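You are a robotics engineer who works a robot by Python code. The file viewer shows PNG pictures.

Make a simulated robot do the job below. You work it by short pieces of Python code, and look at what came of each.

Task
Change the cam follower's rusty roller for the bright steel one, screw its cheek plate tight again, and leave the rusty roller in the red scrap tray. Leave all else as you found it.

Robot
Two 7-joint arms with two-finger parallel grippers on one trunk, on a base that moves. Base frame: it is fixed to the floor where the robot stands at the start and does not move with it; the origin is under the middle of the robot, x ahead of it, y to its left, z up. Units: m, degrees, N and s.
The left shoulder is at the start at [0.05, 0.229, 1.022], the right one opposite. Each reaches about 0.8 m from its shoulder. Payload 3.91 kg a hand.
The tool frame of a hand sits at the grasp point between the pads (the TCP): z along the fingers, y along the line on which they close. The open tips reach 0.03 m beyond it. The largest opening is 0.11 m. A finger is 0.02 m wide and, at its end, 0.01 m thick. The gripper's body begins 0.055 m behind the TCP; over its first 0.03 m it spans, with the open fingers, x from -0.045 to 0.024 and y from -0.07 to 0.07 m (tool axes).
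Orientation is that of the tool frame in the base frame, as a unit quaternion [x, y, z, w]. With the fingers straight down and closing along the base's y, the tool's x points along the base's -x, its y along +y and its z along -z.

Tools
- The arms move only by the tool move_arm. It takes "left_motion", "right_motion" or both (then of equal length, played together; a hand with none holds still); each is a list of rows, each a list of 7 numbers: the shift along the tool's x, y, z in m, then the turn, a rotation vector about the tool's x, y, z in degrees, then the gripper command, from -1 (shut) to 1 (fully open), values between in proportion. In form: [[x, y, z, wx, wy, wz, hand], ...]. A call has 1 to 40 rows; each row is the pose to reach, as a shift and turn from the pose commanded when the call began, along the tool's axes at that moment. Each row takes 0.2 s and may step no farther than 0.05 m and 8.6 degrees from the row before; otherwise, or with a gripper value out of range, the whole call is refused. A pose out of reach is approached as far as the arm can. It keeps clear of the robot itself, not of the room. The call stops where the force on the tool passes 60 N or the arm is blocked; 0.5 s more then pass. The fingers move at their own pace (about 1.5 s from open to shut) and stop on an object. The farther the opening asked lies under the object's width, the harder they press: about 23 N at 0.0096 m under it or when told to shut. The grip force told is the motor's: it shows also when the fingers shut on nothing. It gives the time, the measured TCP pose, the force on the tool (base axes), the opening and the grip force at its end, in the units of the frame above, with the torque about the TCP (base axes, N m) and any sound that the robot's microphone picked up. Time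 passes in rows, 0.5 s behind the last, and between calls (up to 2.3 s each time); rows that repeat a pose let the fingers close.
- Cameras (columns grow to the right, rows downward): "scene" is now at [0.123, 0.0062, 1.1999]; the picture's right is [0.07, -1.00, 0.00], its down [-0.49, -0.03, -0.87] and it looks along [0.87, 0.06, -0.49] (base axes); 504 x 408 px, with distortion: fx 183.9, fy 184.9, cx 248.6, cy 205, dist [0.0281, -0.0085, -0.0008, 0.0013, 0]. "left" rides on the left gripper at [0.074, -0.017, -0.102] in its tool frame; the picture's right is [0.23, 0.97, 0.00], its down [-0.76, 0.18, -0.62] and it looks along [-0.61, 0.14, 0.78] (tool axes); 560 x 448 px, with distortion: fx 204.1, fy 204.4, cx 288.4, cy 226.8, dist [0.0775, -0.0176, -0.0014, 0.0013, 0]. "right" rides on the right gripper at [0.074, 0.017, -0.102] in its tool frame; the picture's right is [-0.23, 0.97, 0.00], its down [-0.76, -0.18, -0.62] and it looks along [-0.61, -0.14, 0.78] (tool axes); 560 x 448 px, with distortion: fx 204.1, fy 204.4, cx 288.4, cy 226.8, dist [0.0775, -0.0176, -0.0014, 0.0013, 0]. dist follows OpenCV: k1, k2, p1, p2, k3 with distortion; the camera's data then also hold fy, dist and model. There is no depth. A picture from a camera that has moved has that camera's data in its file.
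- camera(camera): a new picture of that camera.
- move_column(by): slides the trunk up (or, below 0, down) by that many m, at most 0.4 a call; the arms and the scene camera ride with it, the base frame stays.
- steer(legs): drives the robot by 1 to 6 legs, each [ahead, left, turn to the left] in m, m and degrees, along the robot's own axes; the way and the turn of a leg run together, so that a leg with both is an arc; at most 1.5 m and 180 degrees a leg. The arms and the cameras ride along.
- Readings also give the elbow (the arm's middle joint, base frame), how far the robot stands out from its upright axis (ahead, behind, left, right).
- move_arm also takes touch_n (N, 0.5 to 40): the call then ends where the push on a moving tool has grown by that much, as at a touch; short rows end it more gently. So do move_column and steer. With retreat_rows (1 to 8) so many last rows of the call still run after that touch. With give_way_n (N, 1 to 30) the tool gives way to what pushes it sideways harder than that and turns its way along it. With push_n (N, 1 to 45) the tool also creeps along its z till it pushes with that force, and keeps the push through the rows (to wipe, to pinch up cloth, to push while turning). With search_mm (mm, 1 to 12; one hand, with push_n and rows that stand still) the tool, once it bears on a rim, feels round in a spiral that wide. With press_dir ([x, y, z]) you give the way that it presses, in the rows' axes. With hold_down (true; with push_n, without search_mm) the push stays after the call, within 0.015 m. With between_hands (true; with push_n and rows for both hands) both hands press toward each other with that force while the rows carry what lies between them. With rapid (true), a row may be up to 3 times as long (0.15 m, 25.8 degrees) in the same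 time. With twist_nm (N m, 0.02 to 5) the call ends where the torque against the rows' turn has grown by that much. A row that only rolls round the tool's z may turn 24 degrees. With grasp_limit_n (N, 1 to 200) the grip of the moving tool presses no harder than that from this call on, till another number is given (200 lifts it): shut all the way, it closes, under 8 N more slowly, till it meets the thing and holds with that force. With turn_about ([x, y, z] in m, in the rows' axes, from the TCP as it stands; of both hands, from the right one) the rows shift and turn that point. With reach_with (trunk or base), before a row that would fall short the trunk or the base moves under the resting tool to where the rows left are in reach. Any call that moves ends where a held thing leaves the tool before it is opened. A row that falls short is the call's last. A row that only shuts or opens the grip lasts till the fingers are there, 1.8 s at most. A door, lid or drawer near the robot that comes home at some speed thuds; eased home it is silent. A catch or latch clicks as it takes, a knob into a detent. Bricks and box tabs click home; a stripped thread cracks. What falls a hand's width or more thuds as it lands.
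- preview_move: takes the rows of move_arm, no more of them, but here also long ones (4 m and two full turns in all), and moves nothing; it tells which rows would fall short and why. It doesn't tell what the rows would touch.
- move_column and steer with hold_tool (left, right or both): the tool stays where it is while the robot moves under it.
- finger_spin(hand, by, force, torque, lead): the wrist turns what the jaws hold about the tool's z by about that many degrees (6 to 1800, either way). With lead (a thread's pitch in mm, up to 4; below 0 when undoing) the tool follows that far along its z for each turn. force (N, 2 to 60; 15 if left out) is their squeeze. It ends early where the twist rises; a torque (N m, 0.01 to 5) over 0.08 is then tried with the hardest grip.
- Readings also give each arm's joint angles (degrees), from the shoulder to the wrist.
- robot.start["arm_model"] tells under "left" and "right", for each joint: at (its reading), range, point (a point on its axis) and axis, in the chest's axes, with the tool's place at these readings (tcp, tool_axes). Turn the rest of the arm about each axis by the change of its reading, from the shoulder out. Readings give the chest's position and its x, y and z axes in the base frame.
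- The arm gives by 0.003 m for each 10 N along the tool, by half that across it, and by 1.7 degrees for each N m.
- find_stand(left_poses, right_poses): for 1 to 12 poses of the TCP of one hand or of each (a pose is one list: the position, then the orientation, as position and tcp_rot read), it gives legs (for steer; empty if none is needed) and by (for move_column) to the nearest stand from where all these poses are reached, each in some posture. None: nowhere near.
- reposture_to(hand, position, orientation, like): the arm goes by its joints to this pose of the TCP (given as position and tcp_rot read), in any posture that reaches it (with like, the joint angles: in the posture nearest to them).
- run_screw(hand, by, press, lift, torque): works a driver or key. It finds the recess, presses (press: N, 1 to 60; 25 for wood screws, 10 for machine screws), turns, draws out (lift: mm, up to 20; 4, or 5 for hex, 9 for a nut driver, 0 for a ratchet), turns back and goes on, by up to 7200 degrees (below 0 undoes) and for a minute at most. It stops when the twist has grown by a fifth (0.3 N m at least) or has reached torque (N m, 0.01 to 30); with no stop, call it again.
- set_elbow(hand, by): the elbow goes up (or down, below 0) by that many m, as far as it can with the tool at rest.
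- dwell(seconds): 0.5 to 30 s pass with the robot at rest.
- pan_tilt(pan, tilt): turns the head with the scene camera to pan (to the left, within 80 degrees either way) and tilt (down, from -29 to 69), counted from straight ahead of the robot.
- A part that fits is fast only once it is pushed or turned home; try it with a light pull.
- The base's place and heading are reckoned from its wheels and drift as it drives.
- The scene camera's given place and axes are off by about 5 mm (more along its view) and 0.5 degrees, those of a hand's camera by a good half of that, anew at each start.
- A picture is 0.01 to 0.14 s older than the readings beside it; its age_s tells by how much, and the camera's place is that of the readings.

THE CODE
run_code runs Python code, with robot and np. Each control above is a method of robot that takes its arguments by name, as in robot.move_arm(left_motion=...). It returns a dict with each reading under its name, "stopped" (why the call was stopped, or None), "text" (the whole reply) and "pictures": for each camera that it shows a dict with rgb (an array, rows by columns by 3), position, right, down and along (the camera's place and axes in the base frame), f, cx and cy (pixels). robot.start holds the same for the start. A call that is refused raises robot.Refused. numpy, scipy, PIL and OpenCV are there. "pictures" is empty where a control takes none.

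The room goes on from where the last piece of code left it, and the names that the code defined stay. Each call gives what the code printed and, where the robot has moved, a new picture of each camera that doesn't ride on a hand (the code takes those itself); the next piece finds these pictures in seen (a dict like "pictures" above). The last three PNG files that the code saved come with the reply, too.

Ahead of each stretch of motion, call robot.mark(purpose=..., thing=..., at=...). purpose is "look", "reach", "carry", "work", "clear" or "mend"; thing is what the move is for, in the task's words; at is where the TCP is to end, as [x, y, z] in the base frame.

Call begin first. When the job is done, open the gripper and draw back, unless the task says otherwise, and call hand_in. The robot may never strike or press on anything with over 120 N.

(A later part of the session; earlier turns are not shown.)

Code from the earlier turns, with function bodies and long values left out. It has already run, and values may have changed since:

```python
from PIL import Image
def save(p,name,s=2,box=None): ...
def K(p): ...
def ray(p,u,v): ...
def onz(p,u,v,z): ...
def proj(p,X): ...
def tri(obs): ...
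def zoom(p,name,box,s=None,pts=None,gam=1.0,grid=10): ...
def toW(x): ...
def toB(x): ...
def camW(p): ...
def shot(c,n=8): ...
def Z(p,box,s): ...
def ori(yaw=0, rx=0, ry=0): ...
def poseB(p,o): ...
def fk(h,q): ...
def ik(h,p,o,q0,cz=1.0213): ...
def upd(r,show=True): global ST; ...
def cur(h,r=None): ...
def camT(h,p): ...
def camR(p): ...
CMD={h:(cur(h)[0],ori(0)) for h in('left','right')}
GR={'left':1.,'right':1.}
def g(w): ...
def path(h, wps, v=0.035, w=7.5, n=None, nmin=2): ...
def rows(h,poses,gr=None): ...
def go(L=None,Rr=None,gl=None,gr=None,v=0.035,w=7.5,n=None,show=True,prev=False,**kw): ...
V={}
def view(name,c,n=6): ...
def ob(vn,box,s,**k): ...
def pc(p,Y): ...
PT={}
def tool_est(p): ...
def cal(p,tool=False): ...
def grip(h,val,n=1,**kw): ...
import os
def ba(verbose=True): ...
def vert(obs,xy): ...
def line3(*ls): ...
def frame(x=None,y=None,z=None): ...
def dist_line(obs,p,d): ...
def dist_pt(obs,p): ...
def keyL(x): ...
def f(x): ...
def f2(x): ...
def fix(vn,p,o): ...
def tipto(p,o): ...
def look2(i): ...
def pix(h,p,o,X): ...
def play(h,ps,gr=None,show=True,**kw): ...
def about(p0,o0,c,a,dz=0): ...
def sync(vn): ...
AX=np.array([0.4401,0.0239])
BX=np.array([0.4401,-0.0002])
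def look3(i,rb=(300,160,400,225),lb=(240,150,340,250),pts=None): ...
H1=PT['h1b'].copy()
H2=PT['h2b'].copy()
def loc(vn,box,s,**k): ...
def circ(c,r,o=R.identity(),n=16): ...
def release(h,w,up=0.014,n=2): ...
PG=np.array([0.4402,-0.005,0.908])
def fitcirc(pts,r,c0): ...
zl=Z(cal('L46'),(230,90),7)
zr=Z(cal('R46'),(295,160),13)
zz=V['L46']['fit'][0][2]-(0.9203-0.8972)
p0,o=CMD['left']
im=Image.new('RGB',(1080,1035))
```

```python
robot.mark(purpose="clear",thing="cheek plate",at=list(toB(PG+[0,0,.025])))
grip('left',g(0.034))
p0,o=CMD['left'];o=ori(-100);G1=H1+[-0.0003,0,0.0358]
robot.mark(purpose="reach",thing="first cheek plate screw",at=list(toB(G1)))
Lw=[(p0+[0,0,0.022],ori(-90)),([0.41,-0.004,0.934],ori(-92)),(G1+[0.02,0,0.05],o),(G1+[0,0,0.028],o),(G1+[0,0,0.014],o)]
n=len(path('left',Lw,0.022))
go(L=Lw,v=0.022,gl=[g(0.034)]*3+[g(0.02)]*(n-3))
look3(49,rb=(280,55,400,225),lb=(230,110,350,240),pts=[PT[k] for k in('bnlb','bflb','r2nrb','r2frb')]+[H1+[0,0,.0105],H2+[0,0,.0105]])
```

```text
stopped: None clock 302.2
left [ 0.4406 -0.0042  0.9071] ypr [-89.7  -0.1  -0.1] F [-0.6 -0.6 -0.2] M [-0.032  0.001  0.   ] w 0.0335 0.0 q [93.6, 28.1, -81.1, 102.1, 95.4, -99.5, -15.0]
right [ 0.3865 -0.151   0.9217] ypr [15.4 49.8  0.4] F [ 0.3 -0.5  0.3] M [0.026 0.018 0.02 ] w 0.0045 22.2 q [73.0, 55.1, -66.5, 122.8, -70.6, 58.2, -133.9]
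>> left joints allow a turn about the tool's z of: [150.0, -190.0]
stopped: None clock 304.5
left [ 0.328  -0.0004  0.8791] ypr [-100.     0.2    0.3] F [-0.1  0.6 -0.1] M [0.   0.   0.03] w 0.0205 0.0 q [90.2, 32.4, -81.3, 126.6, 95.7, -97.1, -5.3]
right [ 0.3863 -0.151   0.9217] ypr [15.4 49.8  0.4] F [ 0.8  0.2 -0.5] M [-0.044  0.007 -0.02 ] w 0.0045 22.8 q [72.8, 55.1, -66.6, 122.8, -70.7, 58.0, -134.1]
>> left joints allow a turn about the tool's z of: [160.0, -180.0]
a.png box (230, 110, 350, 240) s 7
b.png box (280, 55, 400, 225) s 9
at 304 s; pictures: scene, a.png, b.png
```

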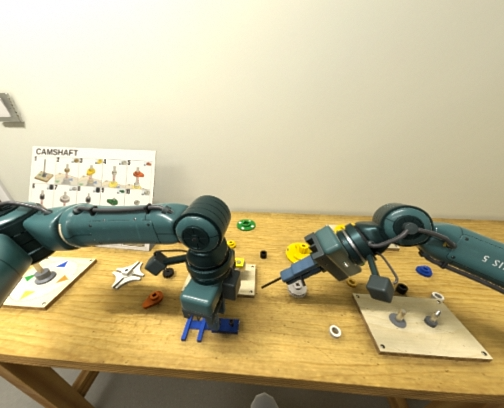

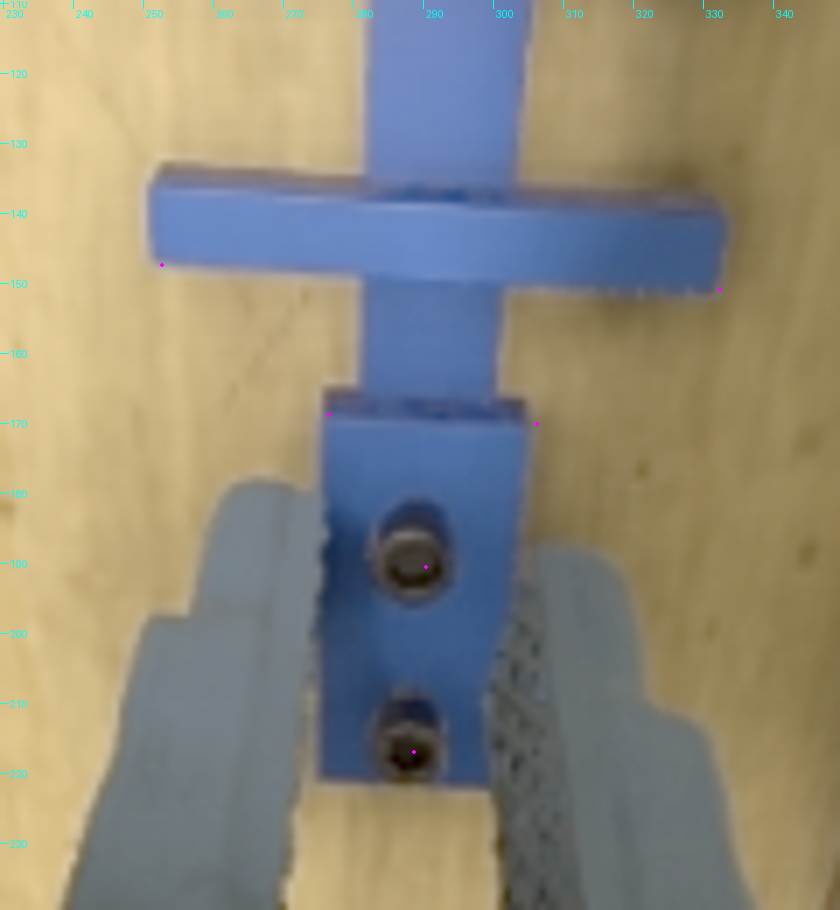

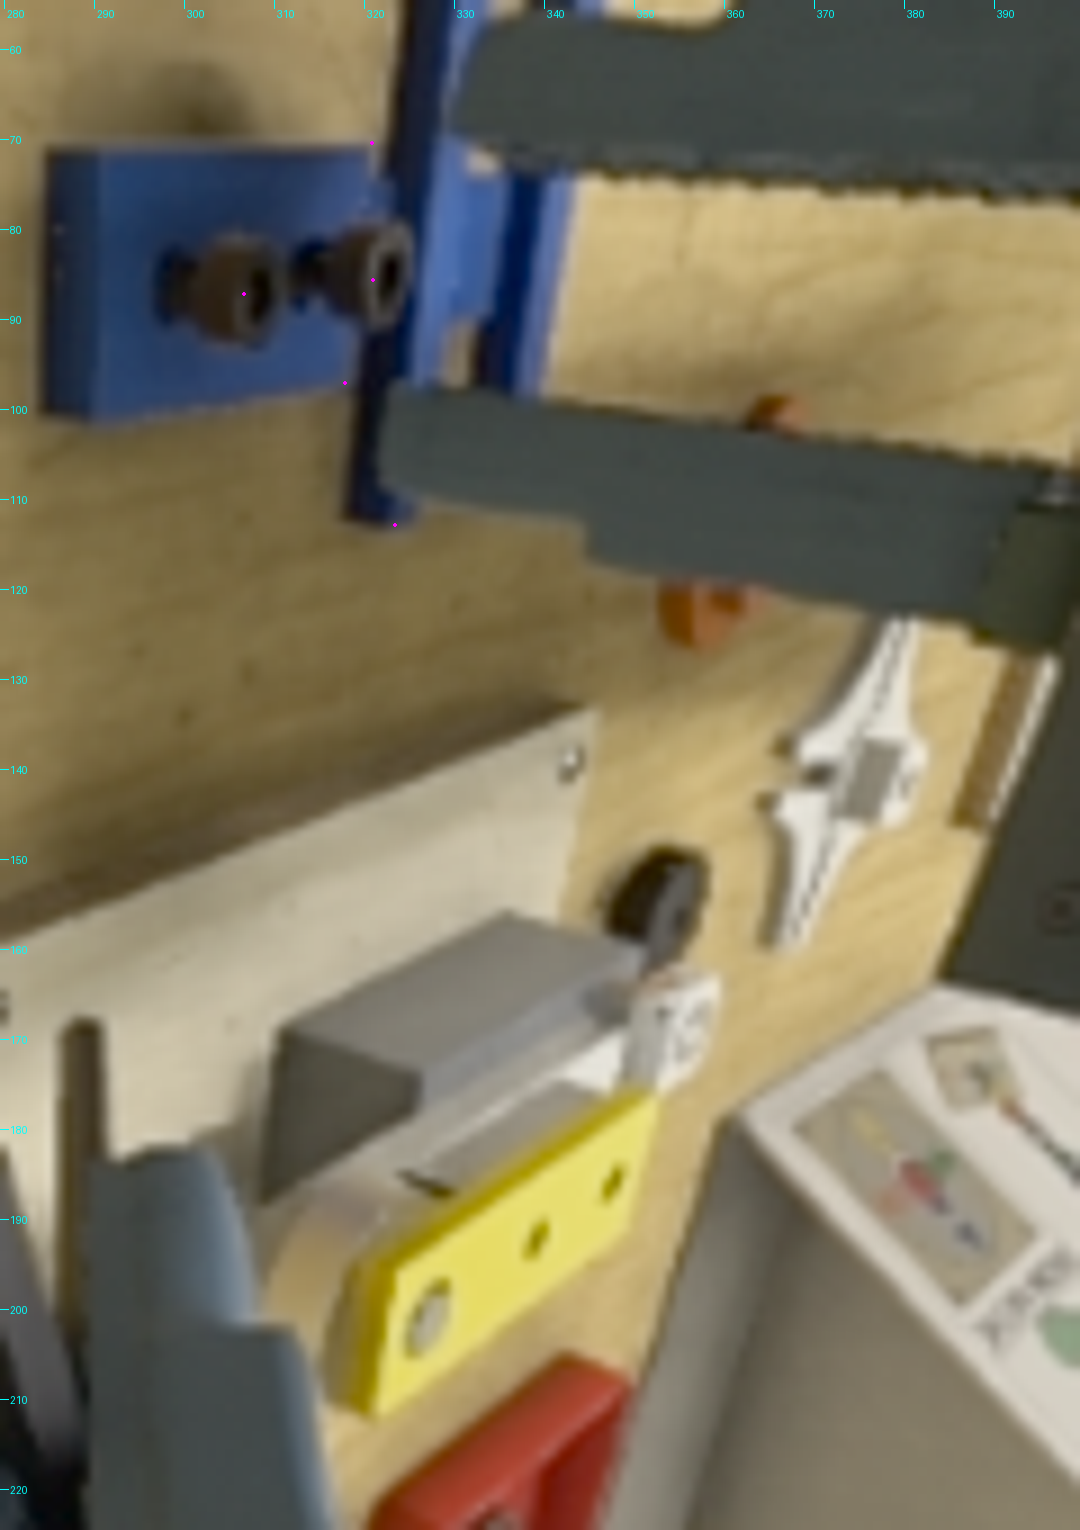

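```python
loc('L49',(230,110),7,bnlb=(322,416),bflb=(528,424),r2nrb=(152,263),r2frb=(716,296));sync('L49')
zl=Z(cal('L49'),(230,110),7);zr=Z(cal('R49'),(280,55),9)
hd1,e=tri([zl(411,566),zr(386,271)]);hd2,e2=tri([zl(406,754),zr(258,293)]);print(hd1,e,hd2,e2)
G1=hd1+[0,0,0.0252];o=ori(-100)
go(L=[(G1+[0,0,0.007],o),(G1,o)],v=0.006,show=False)
grip('left',-1,grasp_limit_n=15)
robot.mark(purpose="carry",thing="first cheek plate screw",at=list(toB([*AX,0.92])))
go(L=[(G1+[0,0,0.010],o)],v=0.004,show=False)
go(L=[(G1+[0,0,0.03],o),(G1+[0.035,0.006,0.072],o),([0.425,0.021,0.942],o),([*AX,0.939],o),([*AX,0.932],o)],v=0.02)
a,o=CMD['left']
look3(50,rb=(320,165,380,215),lb=(240,105,340,245),pts=[PT[k] for k in('sn','sf','pin','k1','k2')]+[[*AX,0.8846],[*BX,0.8846]])
```

```text
L49 [ 0.3292 -0.0003  0.8787] d [ 0.85 -0.11 -0.78 -0.02  0.01  0.08] res [-0.1  0.   0.4  0.2  0.2  0.3 -0.4 -0.8] cmd [ 0.3297 -0.0017  0.8786]
sync left [ 0.3292 -0.0003  0.8787] [-99.93   0.18   0.26]
[ 0.3292 -0.0008  0.8404] [array([0., 0.]), array([ 0., -0.])] [ 0.33   -0.0266  0.8404] [array([0., 0.]), array([ 0. , -0.1])]
stopped: None clock 306.5
left [ 0.3301 -0.0023  0.8655] ypr [-100.2    0.3    0.3] F [ 0.9 -0.6 -0.2] M [-0.022  0.004  0.03 ] w 0.0089 13.0 q [88.7, 32.3, -82.6, 126.6, 93.5, -96.2, -5.5]
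right [ 0.3865 -0.151   0.9218] ypr [15.4 49.8  0.4] F [-0.3  0.1  0.2] M [ 0.013 -0.007  0.   ] w 0.0045 22.8 q [72.9, 55.1, -66.6, 122.8, -70.7, 58.0, -134.1]
>> left joints allow a turn about the tool's z of: [160.0, -180.0]
stopped: None clock 309.9
left [0.4415 0.0238 0.9317] ypr [-100.     0.2    0.1] F [0.2 0.7 0.4] M [-0.009  0.029 -0.01 ] w 0.0088 13.2 q [97.3, 32.2, -81.4, 102.8, 98.9, -100.9, -28.0]
right [ 0.3865 -0.151   0.9218] ypr [15.4 49.8  0.4] F [ 0.  -1.  -0.1] M [-0.026 -0.018 -0.03 ] w 0.0045 22.8 q [73.0, 55.1, -66.5, 122.8, -70.6, 58.1, -134.0]
>> left joints allow a turn about the tool's z of: [140.0, -200.0]
a.png box (240, 105, 340, 245) s 9
b.png box (320, 165, 380, 215) s 18
at 310 s; pictures: scene, a.png, b.png
```

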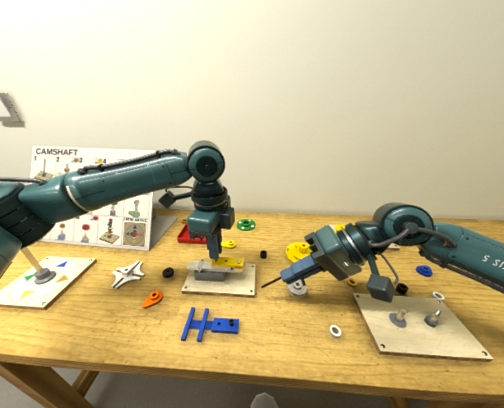

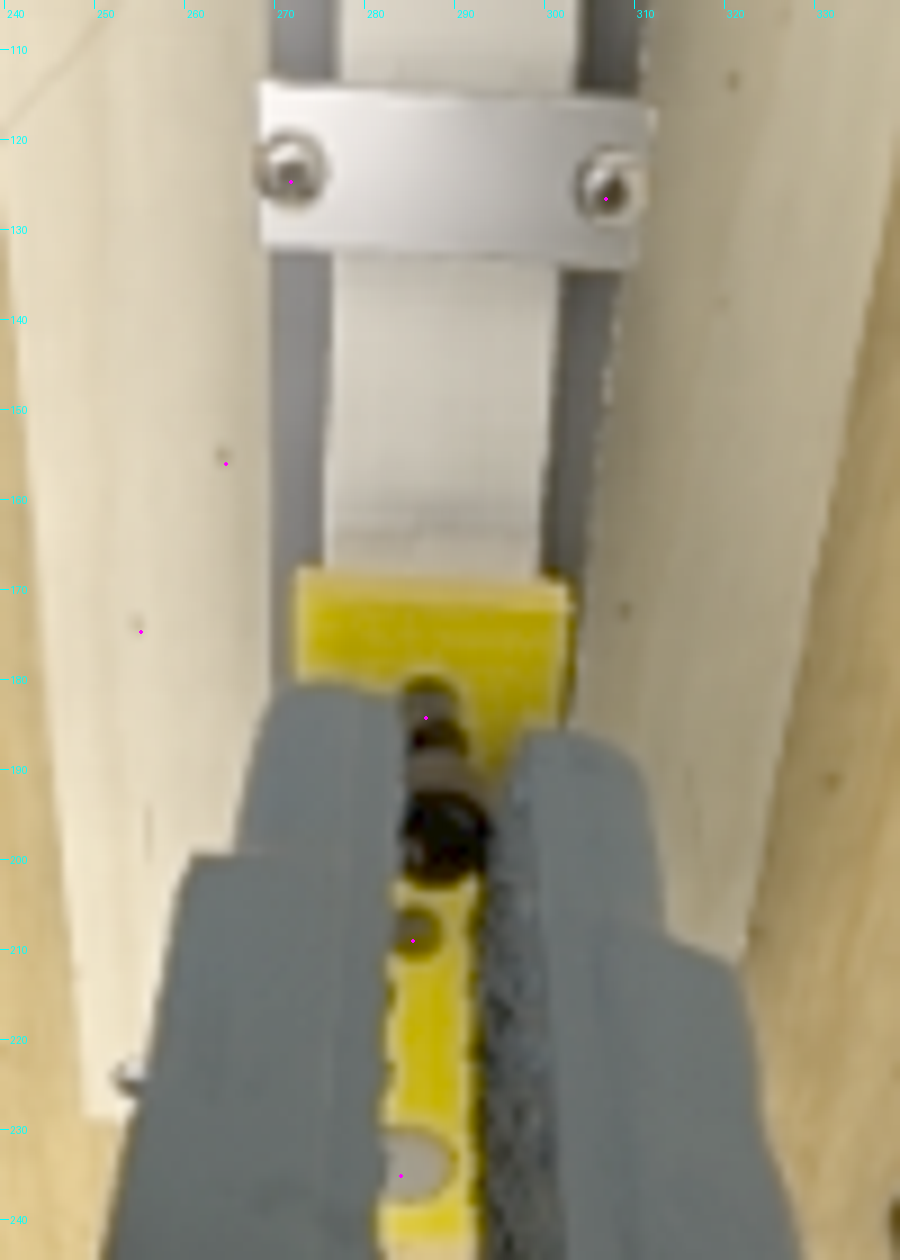

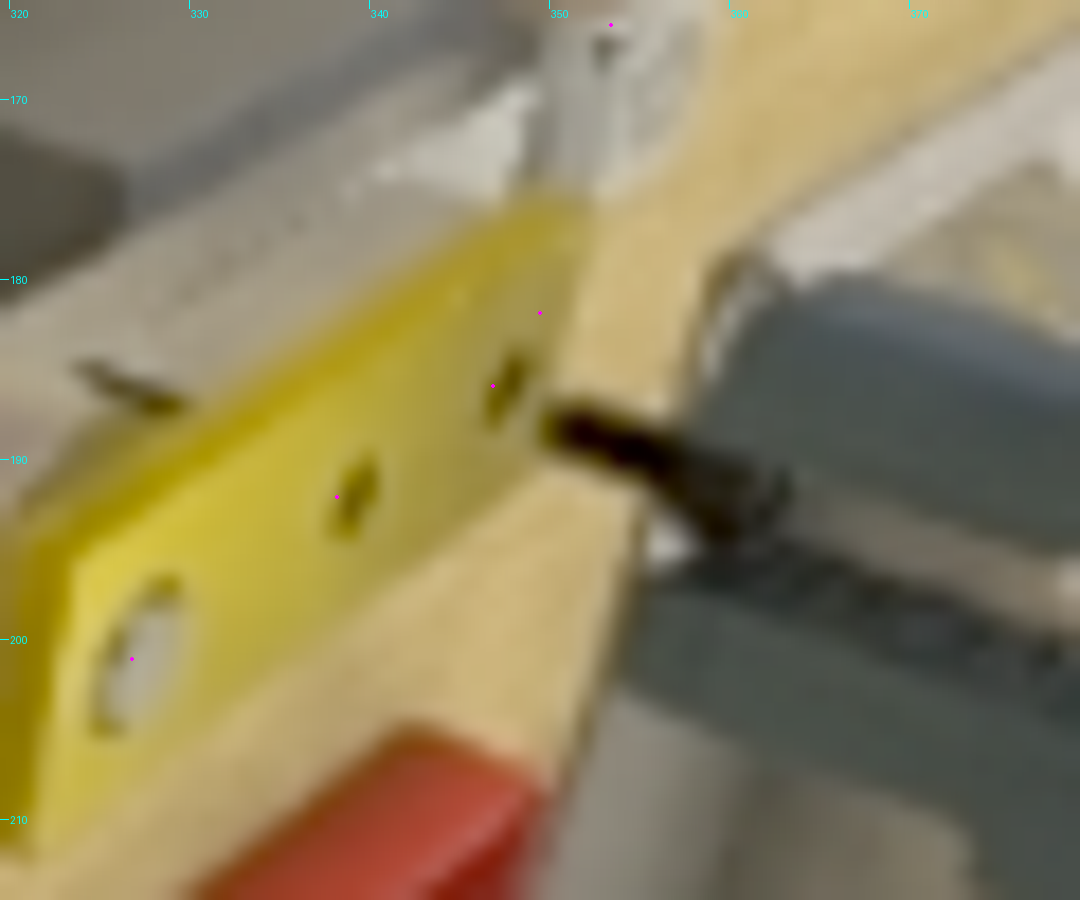

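```python
loc('L50',(240,105),9,sn=(291,170),sf=(611,186),k1=(224,455),k2=(139,625),pin=(404,1167),k4=(831,780))
zl=Z(cal('L50'),(240,105),9);zr=Z(cal('R50'),(320,165),18)
hd,e=tri([zl(440,838),zr(765,505)]);tp,e2=tri([zl(438,747),zr(555,420)]);hl,e3=tri([zl(428,709),zr(508,390)]);hb,e4=tri([zl(413,933),zr(353,496)]);print(hd,e,tp,e2,hl,e3,hb,e4)
a,o=V['L50']['fit'];print(o.inv().apply(hd-a),o.inv().apply(tp-a),hl-tp)
print(onz(*zl(428,709),0.8846),onz(*zl(413,933),0.8846))
zoom(cal('L50'),'a.png',(275,172,302,215),24,gam=.5,pts=circ(hl,.0033)+circ(tp,.0027)+circ(hd,.005))
```

```text
L50 [0.441  0.0231 0.9326] d [-0.14 -0.79  0.38 -0.05 -0.1   0.  ] res [ 0.1 -0.1 -0.4  0.1  0.2  0.   0.2 -0.1 -0.2  0.1  0.2  0.2] cmd [0.4401 0.0239 0.932 ]
[0.4415 0.0236 0.9073] [array([0.3, 0.2]), array([ 0. , -0.2])] [0.4409 0.0232 0.8904] [array([-0.2, -0.1]), array([-0. ,  0.2])] [0.4402 0.0243 0.8857] [array([0., 0.]), array([ 0., -0.])] [0.4399 0.0003 0.8855] [array([-0.1, -0. ]), array([-0.,  0.])]
[0.0005 0.0003 0.0252] [-0.0001 -0.0002  0.0422] [-0.0007  0.0012 -0.0047]
[0.4402 0.0238 0.8846] [ 0.44   -0.0003  0.8846]
a.png box (275, 172, 302, 215) s 24
at 310 s; pictures: a.png
```

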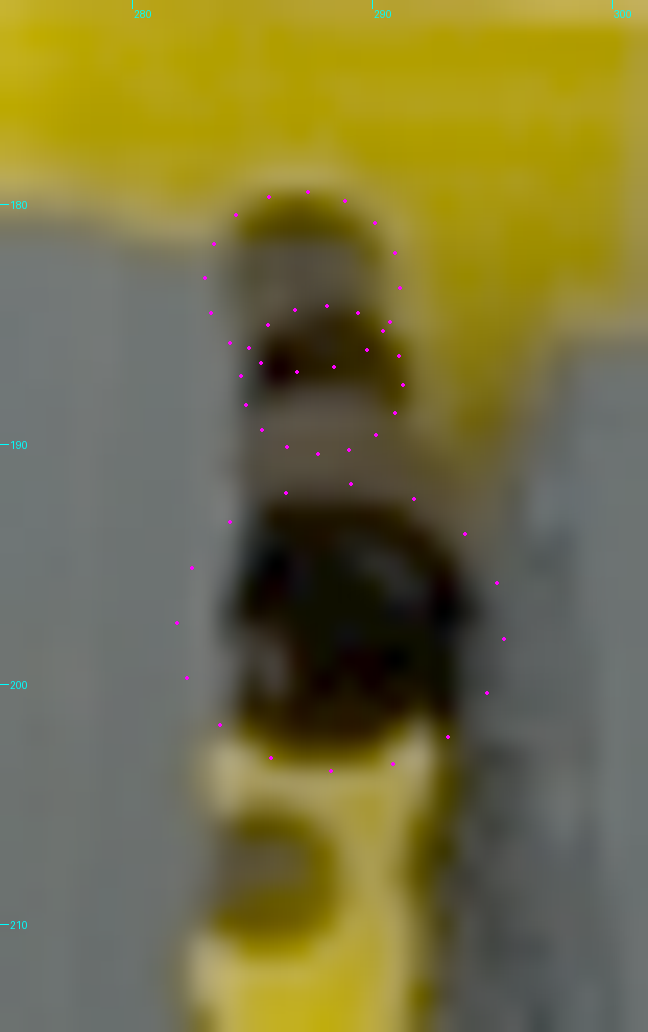

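```python
sync('L50');p0,o=CMD['left'];p1=p0+[-0.0008,0.0010,0]
ps=[(p0+(p1-p0)*.7-[0,0,.0004],o)]+[(p1-[0,0,z],o) for z in np.arange(0.001,0.0155,0.001)]
play('left',ps,touch_n=3)
look3(51,rb=(320,165,380,215),lb=(240,105,340,245),pts=[PT[k] for k in('sn','sf','pin','k1','k2')])
```

```text
sync left [0.441  0.0231 0.9326] [-99.98   0.18  -0.03]
stopped: stopped in row 15 (left hand): the force on the tool changed by as much as was asked; the commanded pose now lies on the row's line, as far along as the tool got clock 313.3
left [0.4402 0.024  0.9208] ypr [-100.     0.2   -0.1] F [-0.7 -1.   0.5] M [ 0.029  0.009 -0.01 ] w 0.0088 13.7 q [96.0, 32.7, -81.9, 103.8, 97.6, -99.9, -27.8]
right [ 0.3865 -0.151   0.9217] ypr [15.4 49.8  0.4] F [ 0.   0.3 -1.5] M [-0.003  0.01   0.01 ] w 0.0045 23.0 q [73.0, 55.1, -66.5, 122.8, -70.6, 58.1, -134.0]
>> left joints allow a turn about the tool's z of: [140.0, -200.0]
>> stopped in row 15 (left hand): the force on the tool changed by as much as was asked; the commanded pose now lies on the row's line, as far along as the tool got
a.png box (240, 105, 340, 245) s 9
b.png box (320, 165, 380, 215) s 18
at 313 s; pictures: scene, a.png, b.png
```

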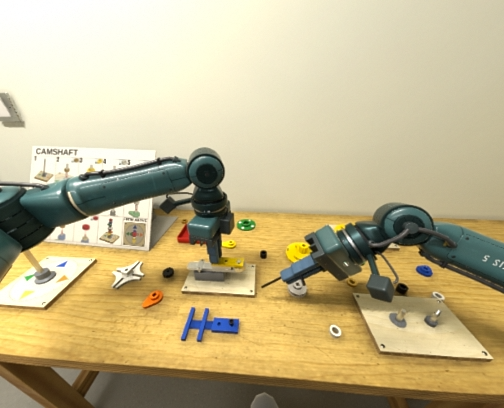

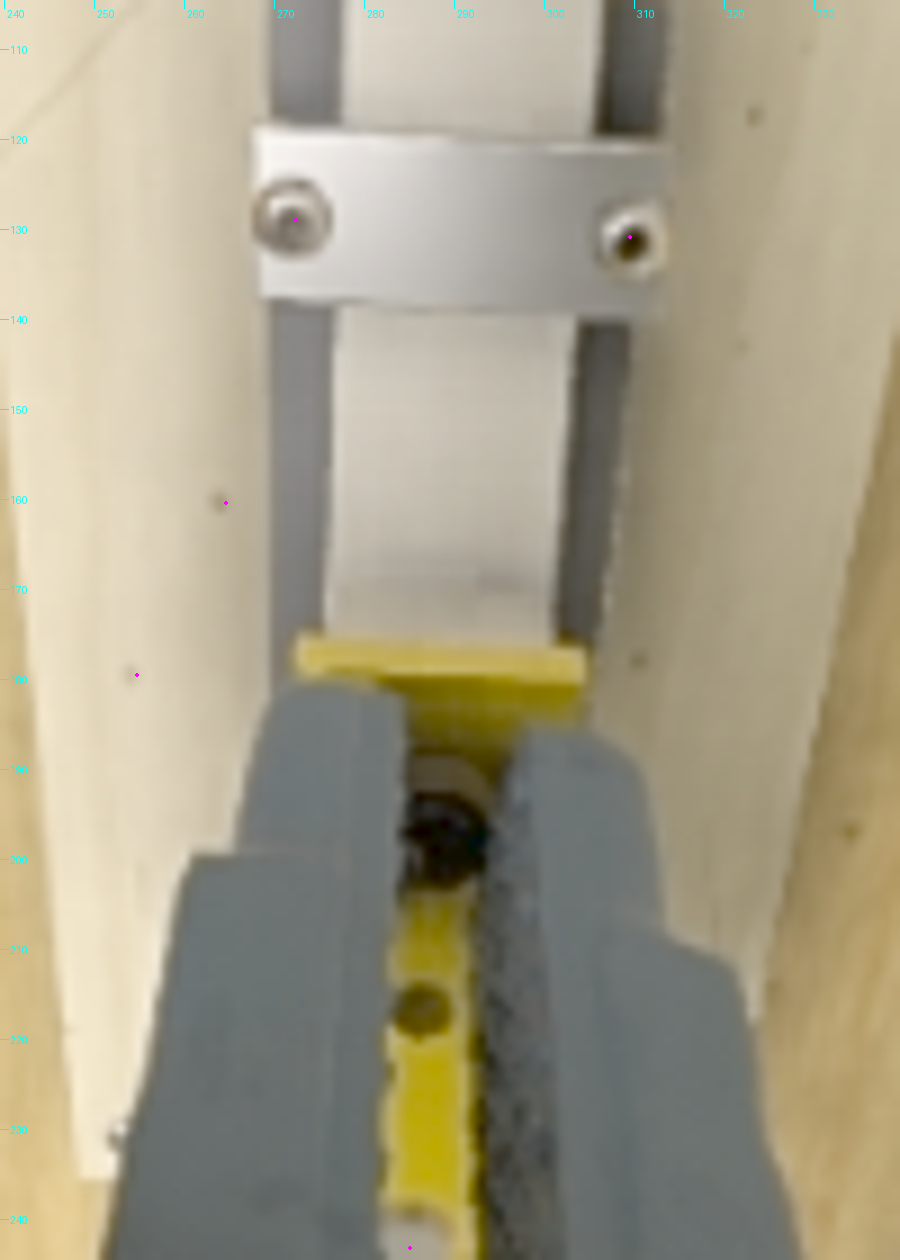

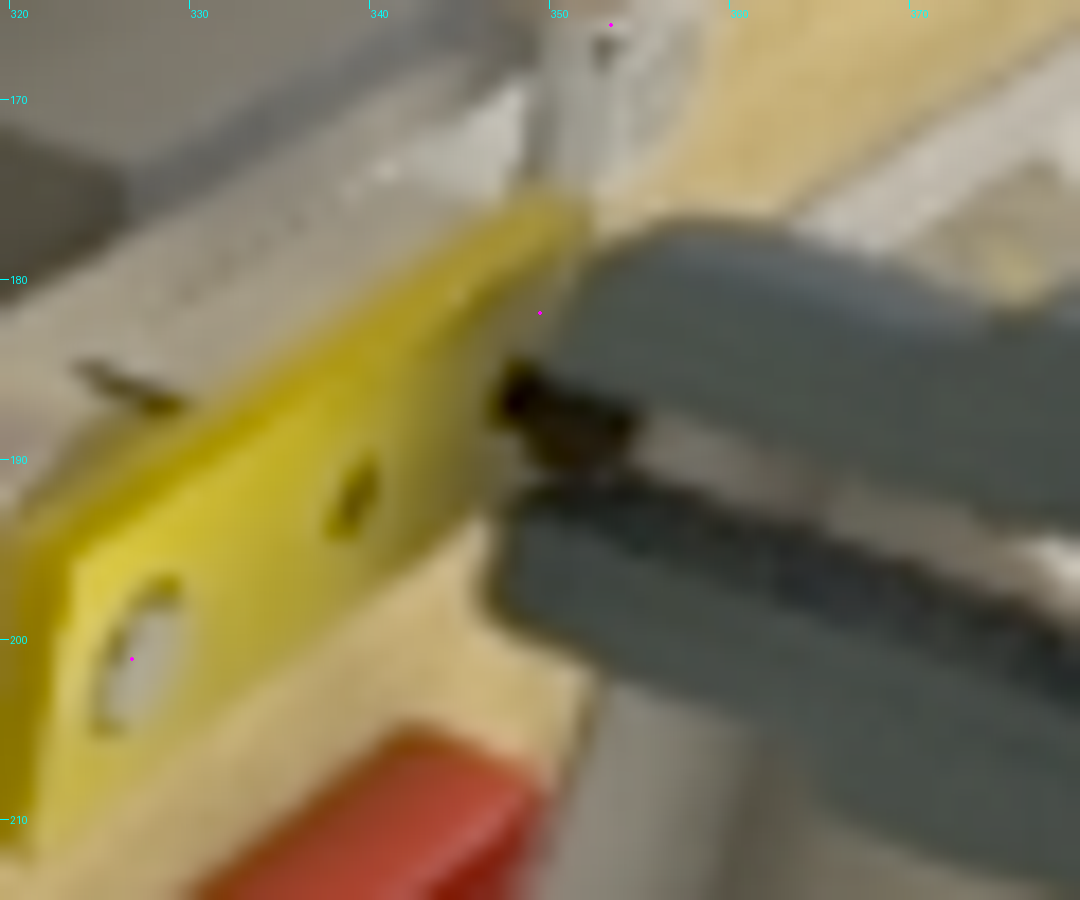

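```python
robot.mark(purpose="work",thing="first cheek plate screw",at=list(toB([*AX,0.9165])))
def spin(**k):
    upd(robot.finger_spin(hand='left',**k));CMD['left']=cur('left')
    GR['left']=-1 if ST['left_gripper_force']>5 else g(ST['left_gripper_width'])
spin(by=1800,lead=1.0)
look3(52,rb=(320,165,380,215),lb=(230,125,350,245),pts=[PT[k] for k in('sn','sf','pin','k1','k2','A')])
```

```text
stopped: it turns too hard, or the strokes slip, at about 0.14 N m clock 376.7
left [0.4397 0.023  0.9183] ypr [-71.9   0.2   0. ] F [ 0.1 -0.1  0. ] M [-0.021  0.035  0.02 ] w 0.0163 0.0 q [79.2, 27.9, -61.1, 103.9, 85.9, -115.3, 0.9]
right [ 0.3865 -0.151   0.9218] ypr [15.4 49.8  0.4] F [ 0.1  0.3 -1.6] M [-0.024  0.045 -0.01 ] w 0.0045 23.0 q [73.1, 55.1, -66.4, 122.8, -70.6, 58.2, -133.9]
>> fingers rolled: 1458.0
>> strokes: 12
>> stopped: it turns too hard, or the strokes slip, at about 0.14 N m
a.png box (230, 125, 350, 245) s 7
b.png box (320, 165, 380, 215) s 18
at 377 s; pictures: scene, a.png, b.png
```

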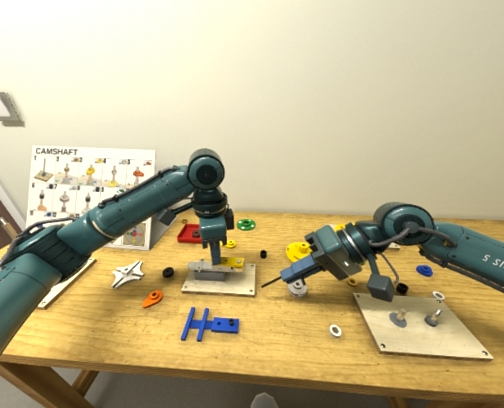

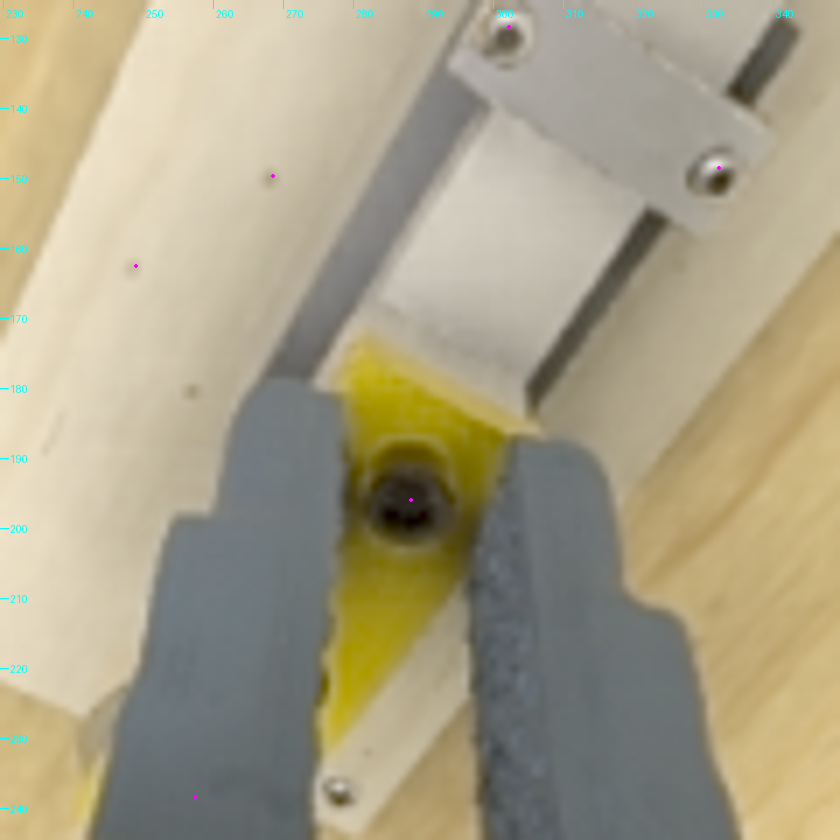

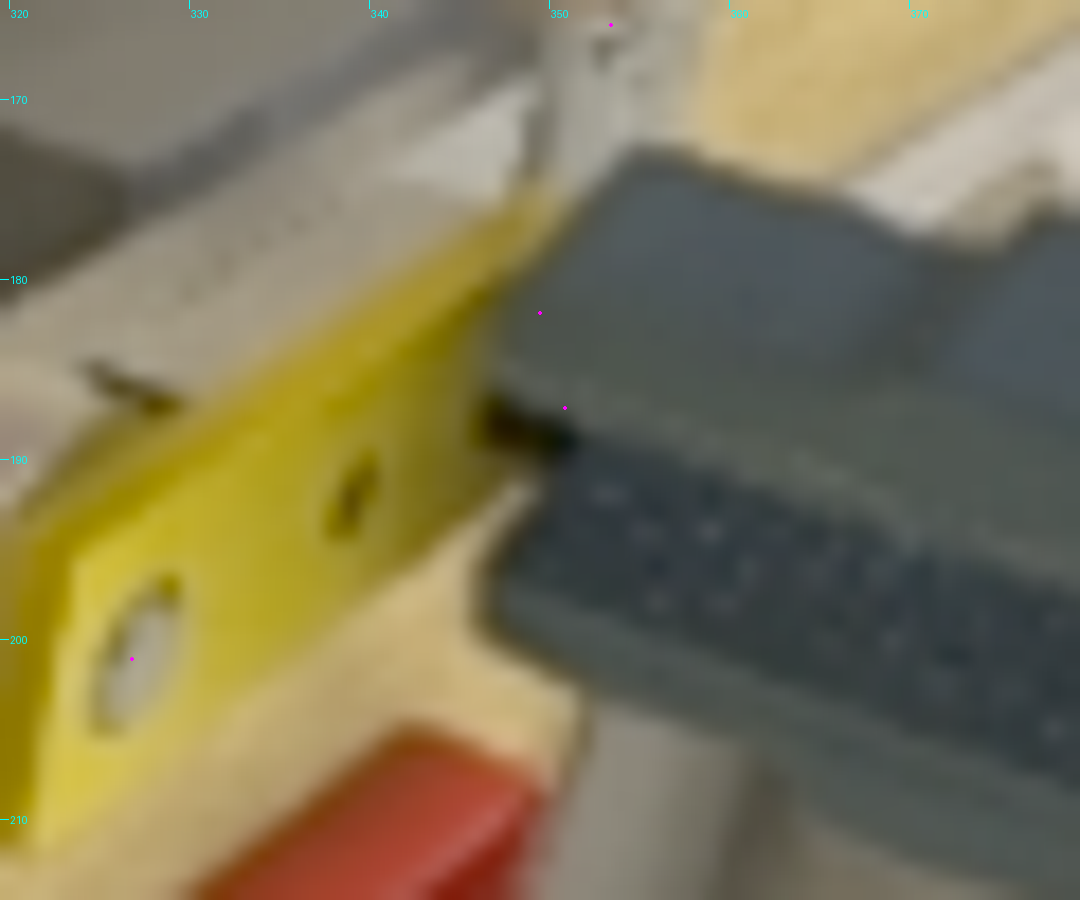

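```python
loc('L52',(230,125),7,k1=(270,177),k2=(132,268),k3=(192,391),sf=(713,174),sn=(505,35),fr=(339,791));sync('L52')
p0,o0=CMD['left'];o=ori(-100);G2=hd2+[0,0,0.0252]
robot.mark(purpose="reach",thing="second cheek plate screw",at=list(toB(G2)))
Lw=[(p0+[0,0,0.016],o0),([0.41,0.01,0.936],ori(-80)),(G2+[0.02,0.008,0.05],o),(G2+[0,0,0.028],o),(G2+[0,0,0.014],o)]
go(L=Lw,v=0.02,prev=True);go(L=Lw,v=0.02,gl=g(0.02))
look3(53,rb=(280,55,400,225),lb=(230,110,350,240),pts=[PT[k] for k in('bnlb','bflb','bnrb','bfrb','h1b','A')]+[hd2])
```

```text
L52 [0.4402 0.0243 0.9186] d [ 0.04  0.8   0.41 -0.06 -0.06  0.09] res [ 0.   0.3  0.2  0.  -0.1  0.  -0.  -0.1 -0.1 -0.3  0.1  0.2] cmd [0.4397 0.023  0.9183]
sync left [0.4402 0.0243 0.9186] [-71.84   0.04  -0.02]
every row is in reach
stopped: None clock 379.2
left [ 0.3285 -0.0262  0.8792] ypr [-100.2    0.    -0.2] F [ 0.2  0.1 -0.6] M [ 0.025 -0.013  0.02 ] w 0.0203 0.0 q [89.9, 27.0, -81.2, 123.9, 94.7, -97.4, -2.9]
right [ 0.3864 -0.1509  0.9218] ypr [15.4 49.8  0.4] F [ 0.  -1.  -0.4] M [0.004 0.022 0.   ] w 0.0045 22.8 q [72.6, 55.1, -66.3, 122.8, -70.9, 58.1, -134.0]
>> left joints allow a turn about the tool's z of: [170.0, -220.0]
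a.png box (230, 110, 350, 240) s 7
b.png box (280, 55, 400, 225) s 9
at 379 s; pictures: scene, a.png, b.png
```

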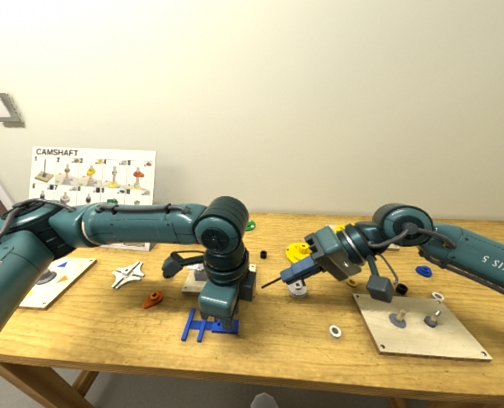

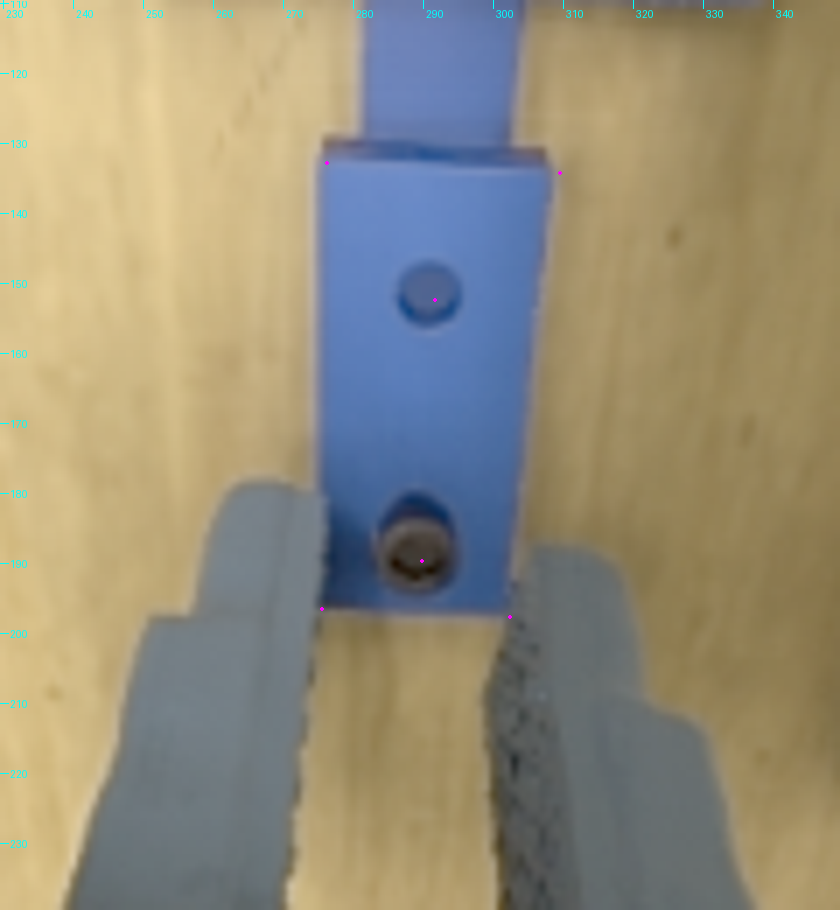

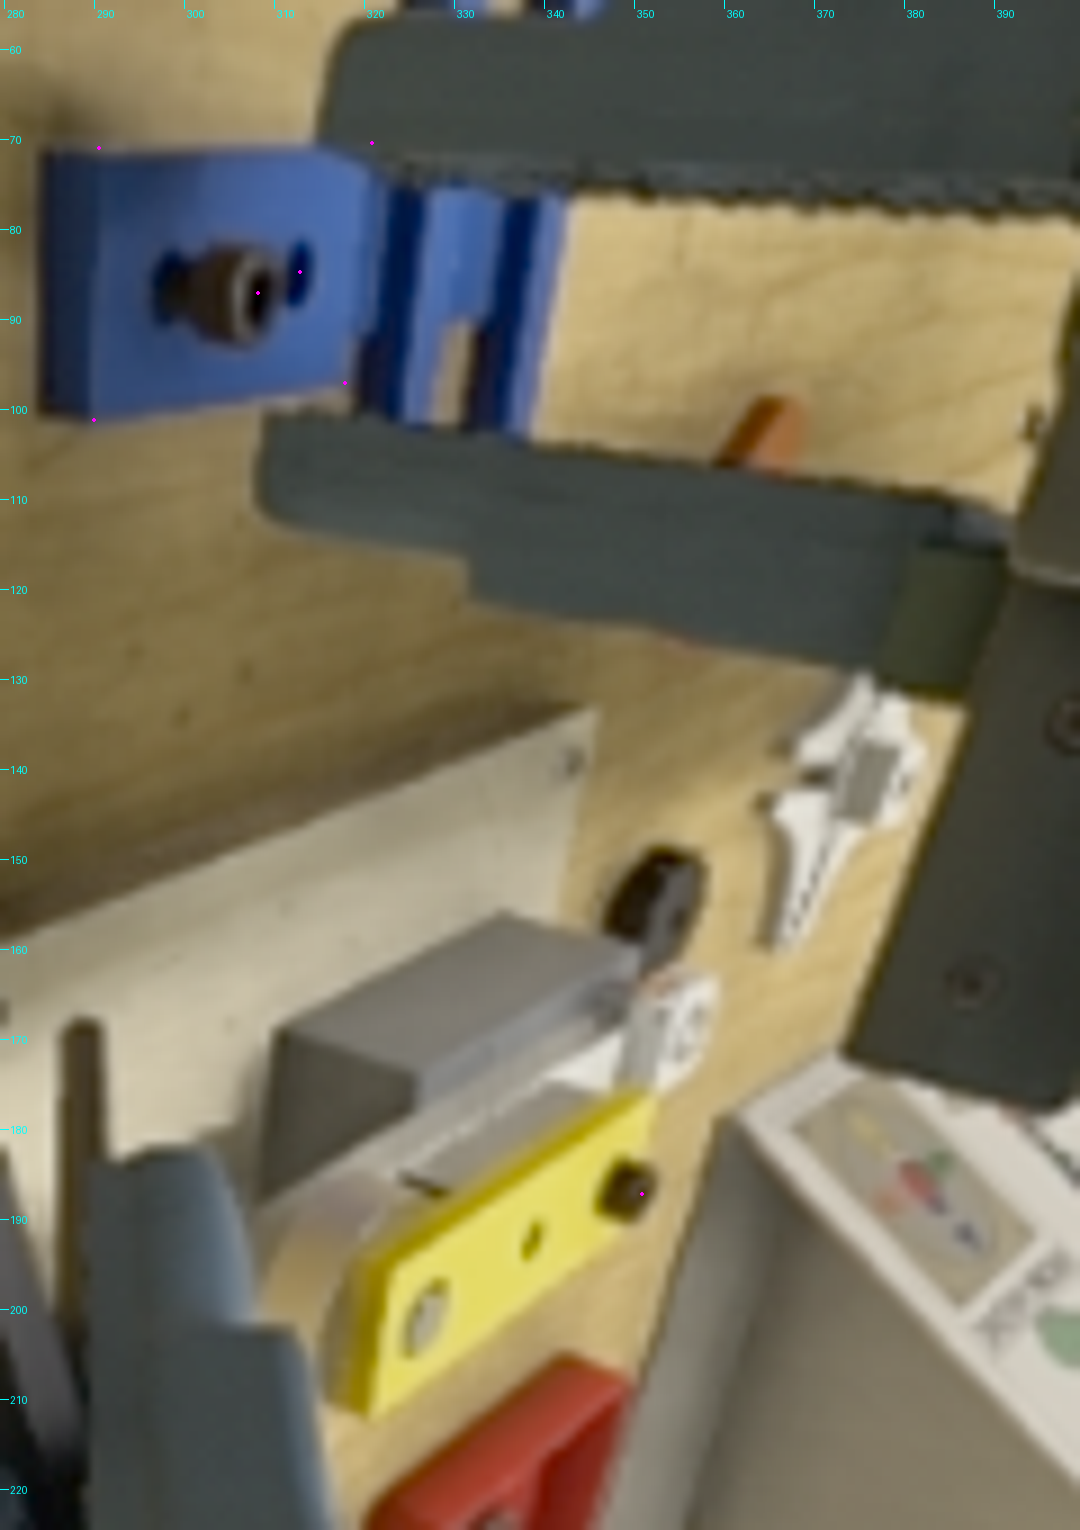

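```python
loc('L53',(230,110),7,bnlb=(320,158),bflb=(554,167),h1b=(429,294));sync('L53')
zl=Z(cal('L53'),(230,110),7);zr=Z(cal('R53'),(280,55),9)
hd2,e2=tri([zl(416,557),zr(256,295)]);print(hd2,e2)
G2=hd2+[0,-0.0002,0.0252];o=ori(-100)
go(L=[(G2+[0,0,0.007],o),(G2,o)],v=0.006,show=False)
grip('left',-1,grasp_limit_n=15)
robot.mark(purpose="carry",thing="second cheek plate screw",at=list(toB([*BX,0.92])))
go(L=[(G2+[0,0,0.010],o)],v=0.004,show=False)
go(L=[(G2+[0,0,0.03],o),(G2+[0.035,0.008,0.072],o),([0.425,-0.003,0.942],o),([*BX,0.939],o),([*BX,0.932],o)],v=0.02)
look3(54,rb=(315,165,375,215),lb=(240,105,340,245),pts=[PT[k] for k in('k3','k4','pin','k1','k2','A')]+[[*BX,0.8846]])
```

```text
L53 [ 0.3293 -0.0265  0.8799] d [ 0.65 -0.4   0.23 -0.01 -0.02 -0.02] res [ 0.1 -0.1 -0.   0.  -0.   0.1] cmd [ 0.33   -0.0266  0.8796]
sync left [ 0.3293 -0.0265  0.8799] [-100.19    0.01   -0.13]
[ 0.3301 -0.0267  0.8402] [array([0.2, 0. ]), array([ 0. , -0.2])]
stopped: None clock 381.2
left [ 0.3312 -0.0268  0.8646] ypr [-100.2    0.1   -0.2] F [-0.1  0.5  0.1] M [0.026 0.018 0.   ] w 0.0088 15.1 q [88.3, 27.2, -82.8, 123.9, 92.2, -96.3, -3.4]
right [ 0.3865 -0.151   0.9218] ypr [15.4 49.8  0.4] F [-0.1  0.5 -0.3] M [ 0.004  0.022 -0.01 ] w 0.0045 23.1 q [72.6, 55.1, -66.3, 122.8, -70.9, 58.1, -134.0]
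>> left joints allow a turn about the tool's z of: [160.0, -170.0]
stopped: None clock 384.7
left [ 0.4414 -0.0003  0.932 ] ypr [-100.2    0.1   -0.1] F [-0.2  0.   0.7] M [0.019 0.006 0.01 ] w 0.0088 15.2 q [97.6, 28.3, -81.6, 101.1, 98.8, -100.4, -26.1]
right [ 0.3864 -0.151   0.9218] ypr [15.4 49.8  0.4] F [ 0.1  0.9 -0.8] M [-0.066  0.011  0.03 ] w 0.0045 22.6 q [72.9, 55.0, -66.1, 122.8, -70.6, 58.4, -133.8]
>> left joints allow a turn about the tool's z of: [140.0, -200.0]
a.png box (240, 105, 340, 245) s 9
b.png box (315, 165, 375, 215) s 18
at 385 s; pictures: scene, a.png, b.png
```

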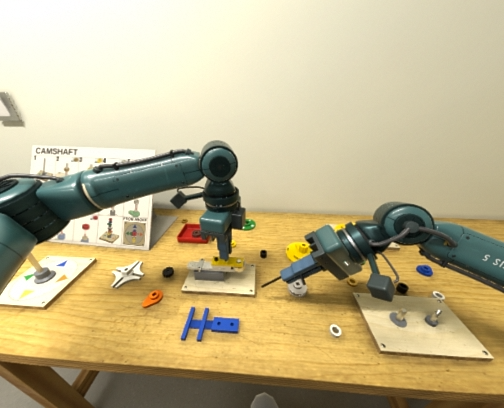

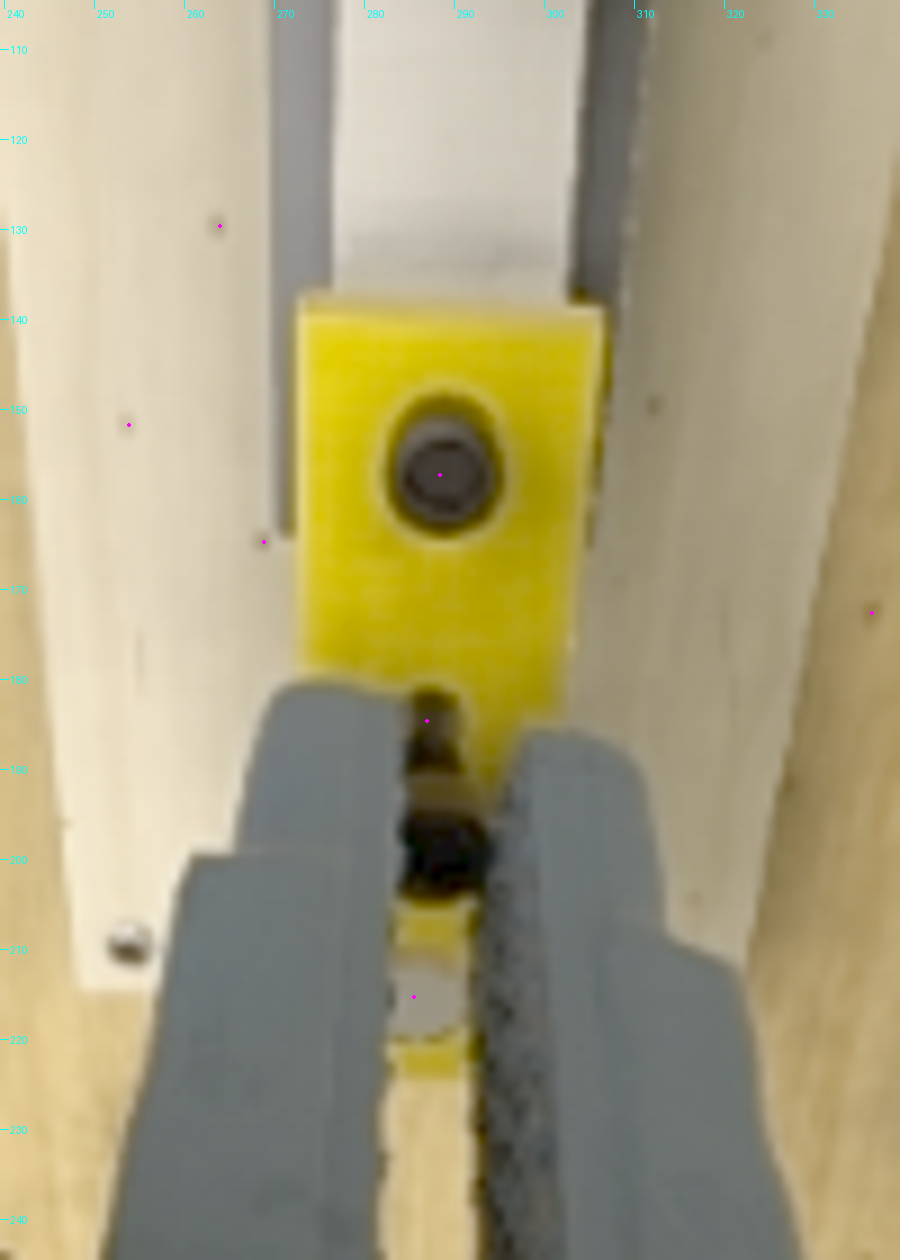

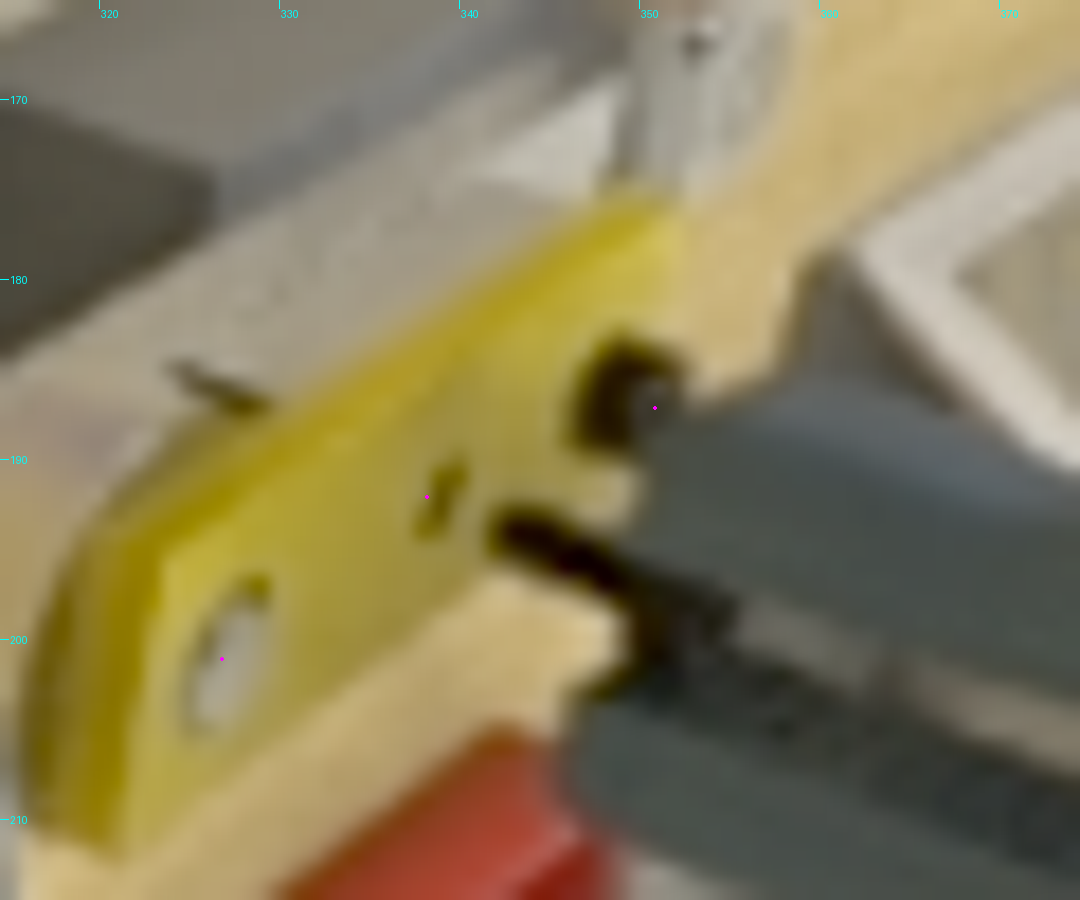

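```python
loc('L54',(240,105),9,k1=(217,226),k2=(128,425),k3=(262,541),pin=(416,1000),k4=(872,612),nr=(129,943),A=(443,476))
zl=Z(cal('L54'),(240,105),9);zr=Z(cal('R54'),(315,165),18)
hd,e=tri([zl(438,857),zr(713,622)]);tp,e2=tri([zl(436,763),zr(500,525)]);hl,e3=tri([zl(430,720),zr(441,501)]);print(hd,e,tp,e2,hl,e3)
a,o=V['L54']['fit'];print(o.inv().apply(hd-a),o.inv().apply(tp-a),hl-tp)
zoom(cal('L54'),'a.png',(275,172,302,215),24,gam=.45,pts=circ(hl,.0033)+circ(tp,.0027)+circ(hd,.005))
```

```text
L54 [ 0.4408 -0.0002  0.9312] d [-0.13 -0.06 -0.35 -0.05 -0.09 -0.01] res [ 0.2 -0.   0.1 -0.   0.1  0.1 -0.2 -0.2  0.1  0.1 -0.   0.2 -0.3 -0. ] cmd [ 0.4401 -0.0002  0.932 ]
[ 0.4411 -0.0005  0.9076] [array([0.1, 0.1]), array([ 0. , -0.1])] [ 0.4404 -0.0007  0.8908] [array([-0.6, -0.3]), array([-0.1,  0.4])] [0.4403 0.0004 0.8855] [array([0., 0.]), array([ 0., -0.])]
[-0.0003  0.0002  0.0236] [-0.0007 -0.0005  0.0404] [-0.0001  0.0011 -0.0054]
a.png box (275, 172, 302, 215) s 24
at 385 s; pictures: a.png
```

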